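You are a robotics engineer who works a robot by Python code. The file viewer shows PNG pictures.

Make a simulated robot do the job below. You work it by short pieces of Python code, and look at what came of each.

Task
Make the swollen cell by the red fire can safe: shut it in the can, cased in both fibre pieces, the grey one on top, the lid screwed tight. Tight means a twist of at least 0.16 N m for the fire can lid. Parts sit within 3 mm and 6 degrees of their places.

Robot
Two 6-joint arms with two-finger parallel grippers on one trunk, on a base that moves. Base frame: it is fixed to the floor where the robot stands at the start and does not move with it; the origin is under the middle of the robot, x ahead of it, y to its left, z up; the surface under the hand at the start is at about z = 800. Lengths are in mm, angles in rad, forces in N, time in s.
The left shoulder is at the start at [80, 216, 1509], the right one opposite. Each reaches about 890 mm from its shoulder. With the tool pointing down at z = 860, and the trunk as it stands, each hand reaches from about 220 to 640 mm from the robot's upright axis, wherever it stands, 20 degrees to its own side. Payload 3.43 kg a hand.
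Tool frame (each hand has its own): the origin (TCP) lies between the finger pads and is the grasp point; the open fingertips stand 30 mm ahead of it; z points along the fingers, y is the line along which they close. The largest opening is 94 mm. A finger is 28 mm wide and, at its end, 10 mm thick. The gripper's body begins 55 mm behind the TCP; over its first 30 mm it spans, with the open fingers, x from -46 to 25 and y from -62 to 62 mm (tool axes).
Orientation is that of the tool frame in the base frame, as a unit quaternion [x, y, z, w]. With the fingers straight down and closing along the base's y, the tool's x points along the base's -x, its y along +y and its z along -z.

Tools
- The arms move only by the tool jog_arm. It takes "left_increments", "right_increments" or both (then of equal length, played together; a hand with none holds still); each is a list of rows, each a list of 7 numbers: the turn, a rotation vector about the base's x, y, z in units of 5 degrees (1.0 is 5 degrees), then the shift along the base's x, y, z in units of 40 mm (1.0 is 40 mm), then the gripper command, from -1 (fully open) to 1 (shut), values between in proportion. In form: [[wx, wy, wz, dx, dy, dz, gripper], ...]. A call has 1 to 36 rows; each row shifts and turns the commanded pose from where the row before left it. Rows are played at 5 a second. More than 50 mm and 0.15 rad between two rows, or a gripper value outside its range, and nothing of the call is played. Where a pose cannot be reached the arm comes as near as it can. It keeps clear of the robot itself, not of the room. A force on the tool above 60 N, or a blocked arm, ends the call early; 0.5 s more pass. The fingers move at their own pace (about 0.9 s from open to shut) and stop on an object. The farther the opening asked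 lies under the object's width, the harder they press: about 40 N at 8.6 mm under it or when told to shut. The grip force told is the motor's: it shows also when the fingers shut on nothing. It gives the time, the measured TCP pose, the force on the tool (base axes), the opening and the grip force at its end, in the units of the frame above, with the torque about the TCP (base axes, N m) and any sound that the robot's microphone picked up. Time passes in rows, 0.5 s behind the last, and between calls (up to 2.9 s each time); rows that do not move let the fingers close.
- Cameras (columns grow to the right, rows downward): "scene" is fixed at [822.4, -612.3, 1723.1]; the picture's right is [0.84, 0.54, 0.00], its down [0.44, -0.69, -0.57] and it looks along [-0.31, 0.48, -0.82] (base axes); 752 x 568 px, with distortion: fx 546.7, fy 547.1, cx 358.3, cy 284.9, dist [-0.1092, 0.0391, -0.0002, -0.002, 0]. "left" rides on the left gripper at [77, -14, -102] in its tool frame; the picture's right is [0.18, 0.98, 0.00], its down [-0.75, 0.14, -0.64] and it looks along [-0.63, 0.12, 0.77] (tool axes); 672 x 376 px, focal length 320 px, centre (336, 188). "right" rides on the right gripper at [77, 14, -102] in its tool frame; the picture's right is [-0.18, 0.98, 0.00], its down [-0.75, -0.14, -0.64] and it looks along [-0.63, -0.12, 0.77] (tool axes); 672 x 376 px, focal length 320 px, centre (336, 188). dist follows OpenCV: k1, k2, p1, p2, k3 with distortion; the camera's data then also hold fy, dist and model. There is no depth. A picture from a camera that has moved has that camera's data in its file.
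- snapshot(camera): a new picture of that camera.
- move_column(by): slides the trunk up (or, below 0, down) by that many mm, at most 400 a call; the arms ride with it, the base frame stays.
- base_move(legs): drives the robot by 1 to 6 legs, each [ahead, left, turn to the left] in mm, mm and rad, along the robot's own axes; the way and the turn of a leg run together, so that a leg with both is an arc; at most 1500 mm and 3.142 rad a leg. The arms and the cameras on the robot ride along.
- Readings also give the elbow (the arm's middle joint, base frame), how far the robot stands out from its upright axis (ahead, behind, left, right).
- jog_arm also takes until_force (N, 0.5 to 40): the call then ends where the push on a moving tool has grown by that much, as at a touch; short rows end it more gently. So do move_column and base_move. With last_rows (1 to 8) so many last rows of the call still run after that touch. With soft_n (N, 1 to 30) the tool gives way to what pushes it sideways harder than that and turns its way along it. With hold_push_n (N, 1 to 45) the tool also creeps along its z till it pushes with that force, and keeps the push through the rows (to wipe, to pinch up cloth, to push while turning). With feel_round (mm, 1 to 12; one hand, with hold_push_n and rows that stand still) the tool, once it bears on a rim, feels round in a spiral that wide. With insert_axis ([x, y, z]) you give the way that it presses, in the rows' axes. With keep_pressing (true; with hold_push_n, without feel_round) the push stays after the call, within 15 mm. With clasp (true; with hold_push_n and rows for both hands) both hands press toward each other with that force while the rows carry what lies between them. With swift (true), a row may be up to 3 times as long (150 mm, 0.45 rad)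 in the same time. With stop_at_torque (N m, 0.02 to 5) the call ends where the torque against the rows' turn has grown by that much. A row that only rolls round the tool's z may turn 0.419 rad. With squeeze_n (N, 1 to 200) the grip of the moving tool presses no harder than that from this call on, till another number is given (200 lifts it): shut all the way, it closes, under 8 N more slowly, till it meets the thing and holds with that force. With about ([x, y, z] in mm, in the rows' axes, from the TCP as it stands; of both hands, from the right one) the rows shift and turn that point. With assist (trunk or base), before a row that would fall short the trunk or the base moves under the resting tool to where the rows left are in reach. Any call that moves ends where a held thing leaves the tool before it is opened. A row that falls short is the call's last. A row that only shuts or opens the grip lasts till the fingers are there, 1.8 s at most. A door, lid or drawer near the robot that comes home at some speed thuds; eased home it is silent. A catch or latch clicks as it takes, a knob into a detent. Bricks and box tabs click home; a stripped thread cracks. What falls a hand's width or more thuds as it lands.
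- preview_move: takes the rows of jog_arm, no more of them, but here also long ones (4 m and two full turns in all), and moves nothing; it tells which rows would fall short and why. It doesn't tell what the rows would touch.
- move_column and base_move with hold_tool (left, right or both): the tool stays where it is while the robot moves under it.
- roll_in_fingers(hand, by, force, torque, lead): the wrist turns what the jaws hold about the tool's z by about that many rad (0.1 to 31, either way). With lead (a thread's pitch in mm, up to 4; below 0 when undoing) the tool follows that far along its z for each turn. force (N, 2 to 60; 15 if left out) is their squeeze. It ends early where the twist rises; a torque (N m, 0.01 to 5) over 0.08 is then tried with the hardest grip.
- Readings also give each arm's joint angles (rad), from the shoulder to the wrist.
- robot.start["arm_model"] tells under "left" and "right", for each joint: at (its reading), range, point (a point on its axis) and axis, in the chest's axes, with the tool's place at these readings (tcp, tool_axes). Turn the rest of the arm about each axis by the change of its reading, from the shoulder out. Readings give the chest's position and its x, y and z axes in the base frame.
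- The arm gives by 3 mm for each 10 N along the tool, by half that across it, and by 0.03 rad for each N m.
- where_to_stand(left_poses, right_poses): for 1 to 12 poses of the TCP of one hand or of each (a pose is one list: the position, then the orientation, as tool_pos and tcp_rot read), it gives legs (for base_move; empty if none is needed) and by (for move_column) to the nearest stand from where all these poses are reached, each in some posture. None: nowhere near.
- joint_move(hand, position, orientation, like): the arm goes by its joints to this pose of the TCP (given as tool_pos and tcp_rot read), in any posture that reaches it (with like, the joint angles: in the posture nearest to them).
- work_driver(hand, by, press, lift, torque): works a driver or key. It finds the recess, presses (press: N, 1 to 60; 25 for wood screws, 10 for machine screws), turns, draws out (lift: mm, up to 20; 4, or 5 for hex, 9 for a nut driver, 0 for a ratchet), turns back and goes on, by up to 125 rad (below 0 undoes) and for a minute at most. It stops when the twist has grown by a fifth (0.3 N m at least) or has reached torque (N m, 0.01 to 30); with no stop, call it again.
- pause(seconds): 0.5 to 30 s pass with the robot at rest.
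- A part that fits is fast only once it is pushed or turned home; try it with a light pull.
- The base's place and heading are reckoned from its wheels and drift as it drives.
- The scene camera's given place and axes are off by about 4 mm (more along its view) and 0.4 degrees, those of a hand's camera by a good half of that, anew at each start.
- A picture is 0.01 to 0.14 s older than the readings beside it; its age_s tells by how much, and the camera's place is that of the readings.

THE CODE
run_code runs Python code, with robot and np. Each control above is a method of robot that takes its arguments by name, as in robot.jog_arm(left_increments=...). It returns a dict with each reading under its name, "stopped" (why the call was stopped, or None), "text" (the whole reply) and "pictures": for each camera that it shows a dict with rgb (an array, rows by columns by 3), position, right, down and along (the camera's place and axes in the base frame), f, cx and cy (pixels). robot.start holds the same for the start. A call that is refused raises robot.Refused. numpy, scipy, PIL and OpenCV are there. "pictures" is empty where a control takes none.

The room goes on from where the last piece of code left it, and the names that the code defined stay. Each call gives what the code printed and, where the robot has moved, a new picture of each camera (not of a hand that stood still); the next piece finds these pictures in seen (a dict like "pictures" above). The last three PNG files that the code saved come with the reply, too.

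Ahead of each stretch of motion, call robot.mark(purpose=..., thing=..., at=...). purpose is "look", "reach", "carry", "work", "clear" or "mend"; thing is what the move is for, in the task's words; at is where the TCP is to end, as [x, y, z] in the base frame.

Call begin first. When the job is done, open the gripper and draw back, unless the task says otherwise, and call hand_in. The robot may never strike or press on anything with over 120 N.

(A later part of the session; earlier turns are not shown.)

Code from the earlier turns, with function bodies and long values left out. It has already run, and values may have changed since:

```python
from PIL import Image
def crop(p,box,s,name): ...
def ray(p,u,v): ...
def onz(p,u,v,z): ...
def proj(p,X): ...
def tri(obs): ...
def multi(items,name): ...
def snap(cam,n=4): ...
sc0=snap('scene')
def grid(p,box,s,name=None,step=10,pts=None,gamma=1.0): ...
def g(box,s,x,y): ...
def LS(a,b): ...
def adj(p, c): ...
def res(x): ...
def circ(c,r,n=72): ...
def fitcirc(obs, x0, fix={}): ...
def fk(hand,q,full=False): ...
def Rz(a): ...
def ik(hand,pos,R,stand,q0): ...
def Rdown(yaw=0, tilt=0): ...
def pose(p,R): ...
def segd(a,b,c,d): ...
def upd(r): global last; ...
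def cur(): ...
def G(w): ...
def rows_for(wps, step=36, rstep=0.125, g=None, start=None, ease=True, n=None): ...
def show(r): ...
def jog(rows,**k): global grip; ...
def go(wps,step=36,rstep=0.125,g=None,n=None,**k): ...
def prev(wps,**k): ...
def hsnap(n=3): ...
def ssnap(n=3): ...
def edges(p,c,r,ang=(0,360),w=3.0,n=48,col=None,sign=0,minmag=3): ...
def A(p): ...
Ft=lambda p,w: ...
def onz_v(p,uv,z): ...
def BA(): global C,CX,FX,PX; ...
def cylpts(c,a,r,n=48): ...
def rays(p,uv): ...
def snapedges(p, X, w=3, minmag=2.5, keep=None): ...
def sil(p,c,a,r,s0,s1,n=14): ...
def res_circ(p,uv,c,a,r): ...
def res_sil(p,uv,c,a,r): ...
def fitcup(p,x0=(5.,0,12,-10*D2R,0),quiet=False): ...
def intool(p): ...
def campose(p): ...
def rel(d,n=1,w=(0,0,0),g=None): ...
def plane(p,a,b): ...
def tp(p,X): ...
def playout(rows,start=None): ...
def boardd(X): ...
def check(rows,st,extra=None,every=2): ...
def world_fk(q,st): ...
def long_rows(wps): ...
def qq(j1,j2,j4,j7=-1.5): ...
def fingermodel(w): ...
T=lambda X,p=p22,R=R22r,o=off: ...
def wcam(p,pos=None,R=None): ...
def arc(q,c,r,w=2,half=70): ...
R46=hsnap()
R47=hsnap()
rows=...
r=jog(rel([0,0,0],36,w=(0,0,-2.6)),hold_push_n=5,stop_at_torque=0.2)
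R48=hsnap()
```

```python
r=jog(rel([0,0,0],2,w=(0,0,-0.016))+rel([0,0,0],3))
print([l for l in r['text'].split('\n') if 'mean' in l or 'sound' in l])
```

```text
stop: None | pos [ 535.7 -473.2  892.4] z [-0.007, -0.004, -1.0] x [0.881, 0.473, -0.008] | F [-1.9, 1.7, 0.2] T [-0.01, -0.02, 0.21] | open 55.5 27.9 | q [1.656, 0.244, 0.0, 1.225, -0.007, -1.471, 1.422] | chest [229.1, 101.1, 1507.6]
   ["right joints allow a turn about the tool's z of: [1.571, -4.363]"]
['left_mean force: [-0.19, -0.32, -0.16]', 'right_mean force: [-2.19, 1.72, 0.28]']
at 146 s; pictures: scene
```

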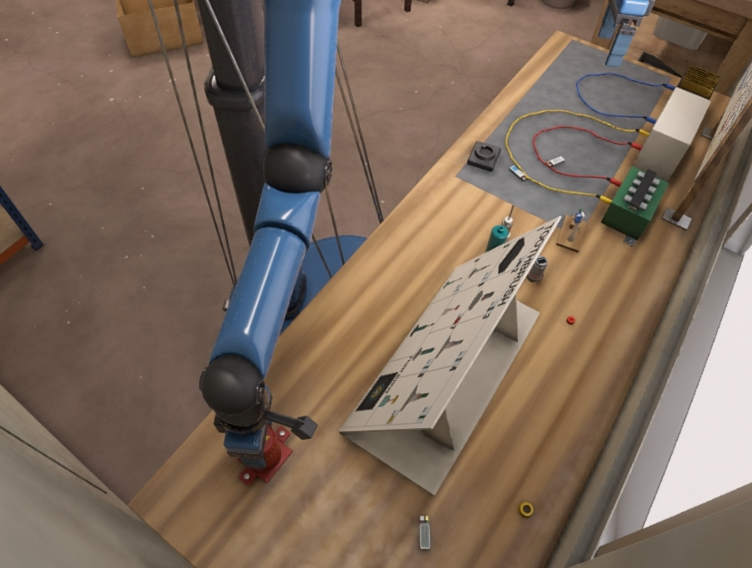

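```python
r=jog(rel([0,0,0],1,w=(0,0,-0.004))+rel([0,0,0],2))
```

```text
stop: None | pos [ 535.7 -473.2  892.4] z [-0.007, -0.004, -1.0] x [0.881, 0.473, -0.008] | F [-2.1, 2.5, 0.6] T [0.0, -0.01, 0.21] | open 55.5 27.6 | q [1.656, 0.244, 0.0, 1.225, -0.007, -1.471, 1.422] | chest [229.1, 101.1, 1507.6]
   ["right joints allow a turn about the tool's z of: [1.571, -4.363]"]
at 147 s; pictures: scene
```

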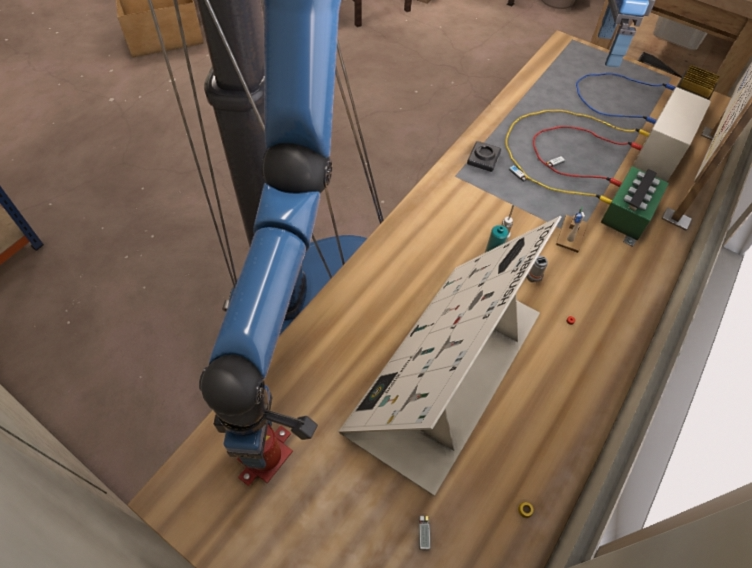

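```python
r=jog(rel([0,0,0],8,w=(0,0,-0.056)),stop_at_torque=0.15)
print([l for l in r['text'].split('\n') if 'sound' in l or 'heard' in l])
```

```text
stop: None | pos [ 535.7 -473.2  892.3] z [-0.006, -0.001, -1.0] x [0.906, 0.424, -0.006] | F [-2.5, 1.9, 1.1] T [0.01, -0.04, 0.23] | open 55.5 27.9 | q [1.656, 0.244, 0.0, 1.227, -0.007, -1.471, 1.478] | chest [229.4, 100.7, 1507.6]
   ["right joints allow a turn about the tool's z of: [1.396, -4.363]"]
[]
at 148 s; pictures: scene, right
```

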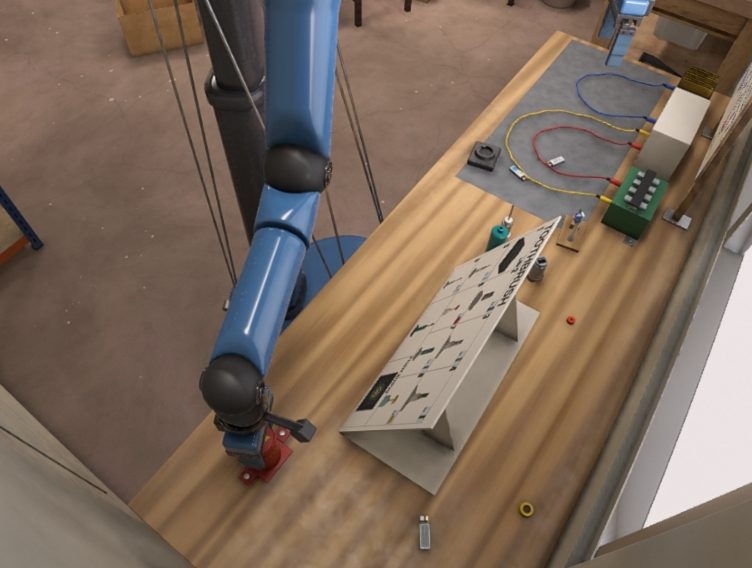

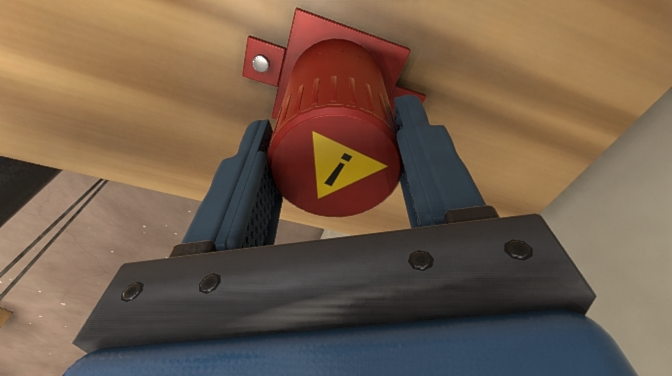

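```python
robot.mark(purpose='clear',thing='fire can lid',at=[505,-440,1000])
jog(rel([0,0,0],1,g=-1.0))
p,R=cur()
go([(p+[0,0,50],R),(p+[-30,33,105],R)],step=32)
R49=hsnap();sc49=ssnap(5)
grid(sc49,(215,395,305,495),9,'a.png',10,gamma=0.7)
a0=sc0['rgb'].astype(float);a1=sc49['rgb'].astype(float)
a1*=a0[300:560,380:600].mean((0,1))/a1[300:560,380:600].mean((0,1))
df=np.clip(np.abs(a0-a1).max(2)*3,0,255).astype(np.uint8)
Image.fromarray(df).resize((1128,852)).save('b.png')
Image.fromarray(sc49['rgb']).resize((1316,994),Image.BICUBIC).save('c.png')
```

```text
stop: None | pos [ 538.4 -473.   890.5] z [-0.008, -0.002, -1.0] x [0.911, 0.413, -0.008] | F [0.2, 0.2, -0.6] T [-0.05, -0.02, 0.0] | open 93.7 0.1 | q [1.655, 0.246, 0.0, 1.223, -0.007, -1.47, 1.489] | chest [229.5, 100.7, 1507.6]
   ["right joints allow a turn about the tool's z of: [1.396, -4.363]"]
stop: None | pos [ 507.  -439.4  995.7] z [-0.008, -0.002, -1.0] x [0.911, 0.413, -0.008] | F [0.3, -0.4, -0.5] T [0.03, 0.0, 0.02] | open 93.7 0.0 | q [1.7, 0.117, 0.0, 1.723, -0.007, -1.84, 1.442] | chest [229.8, 100.4, 1507.6]
   ["right joints allow a turn about the tool's z of: [1.571, -4.363]"]
at 151 s; pictures: scene, right, a.png, b.png, c.png
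```

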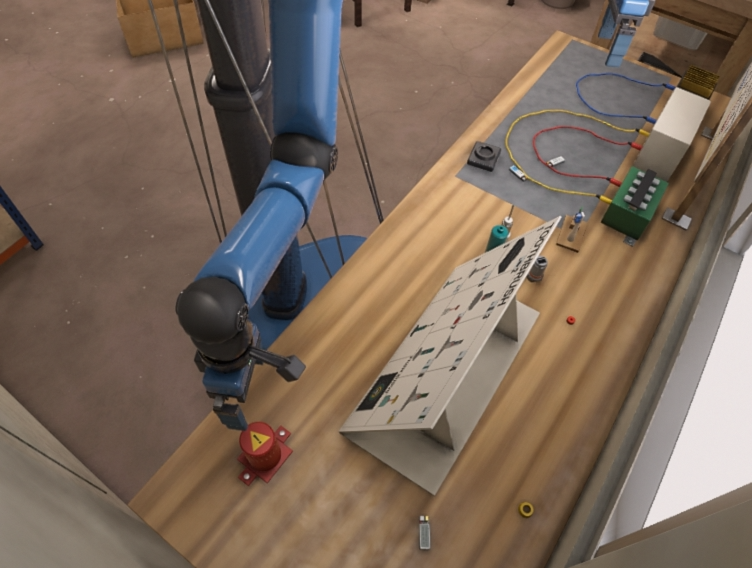

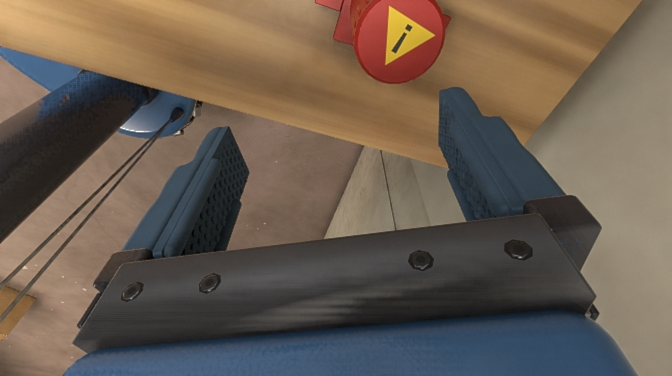

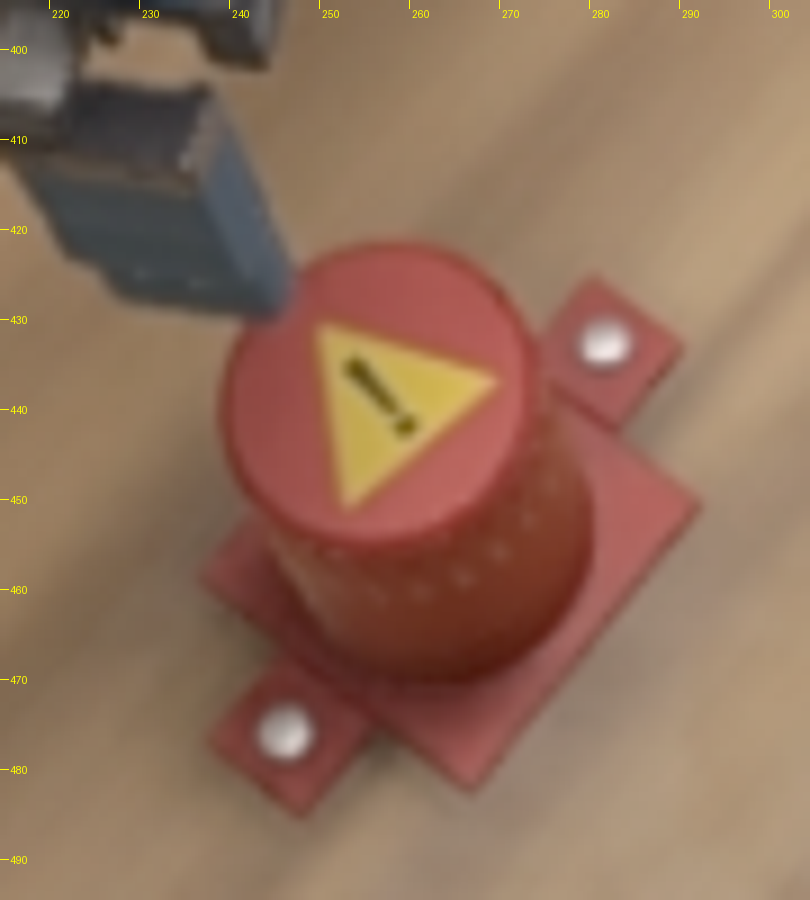

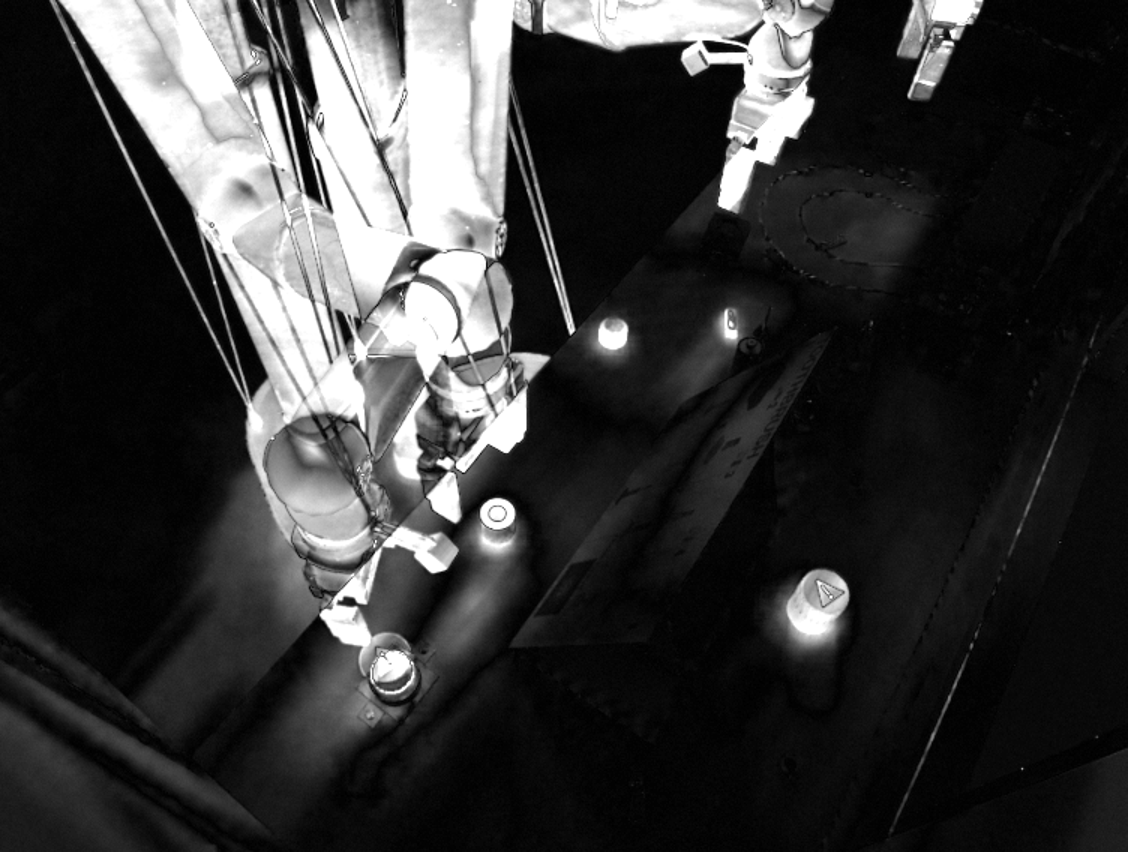

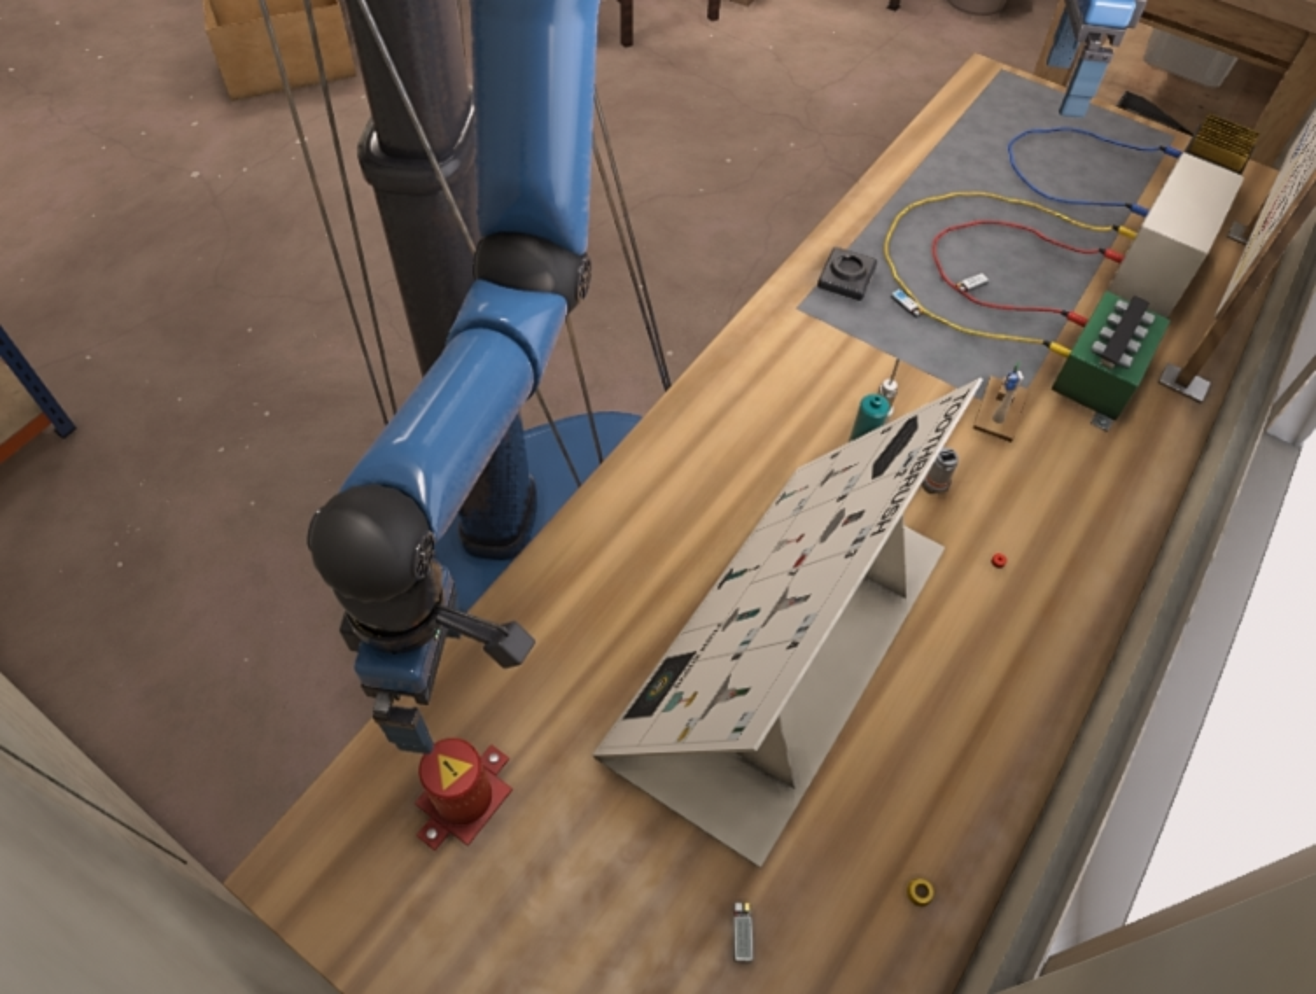

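Request:
hand_in()

```text
Handed in.
```

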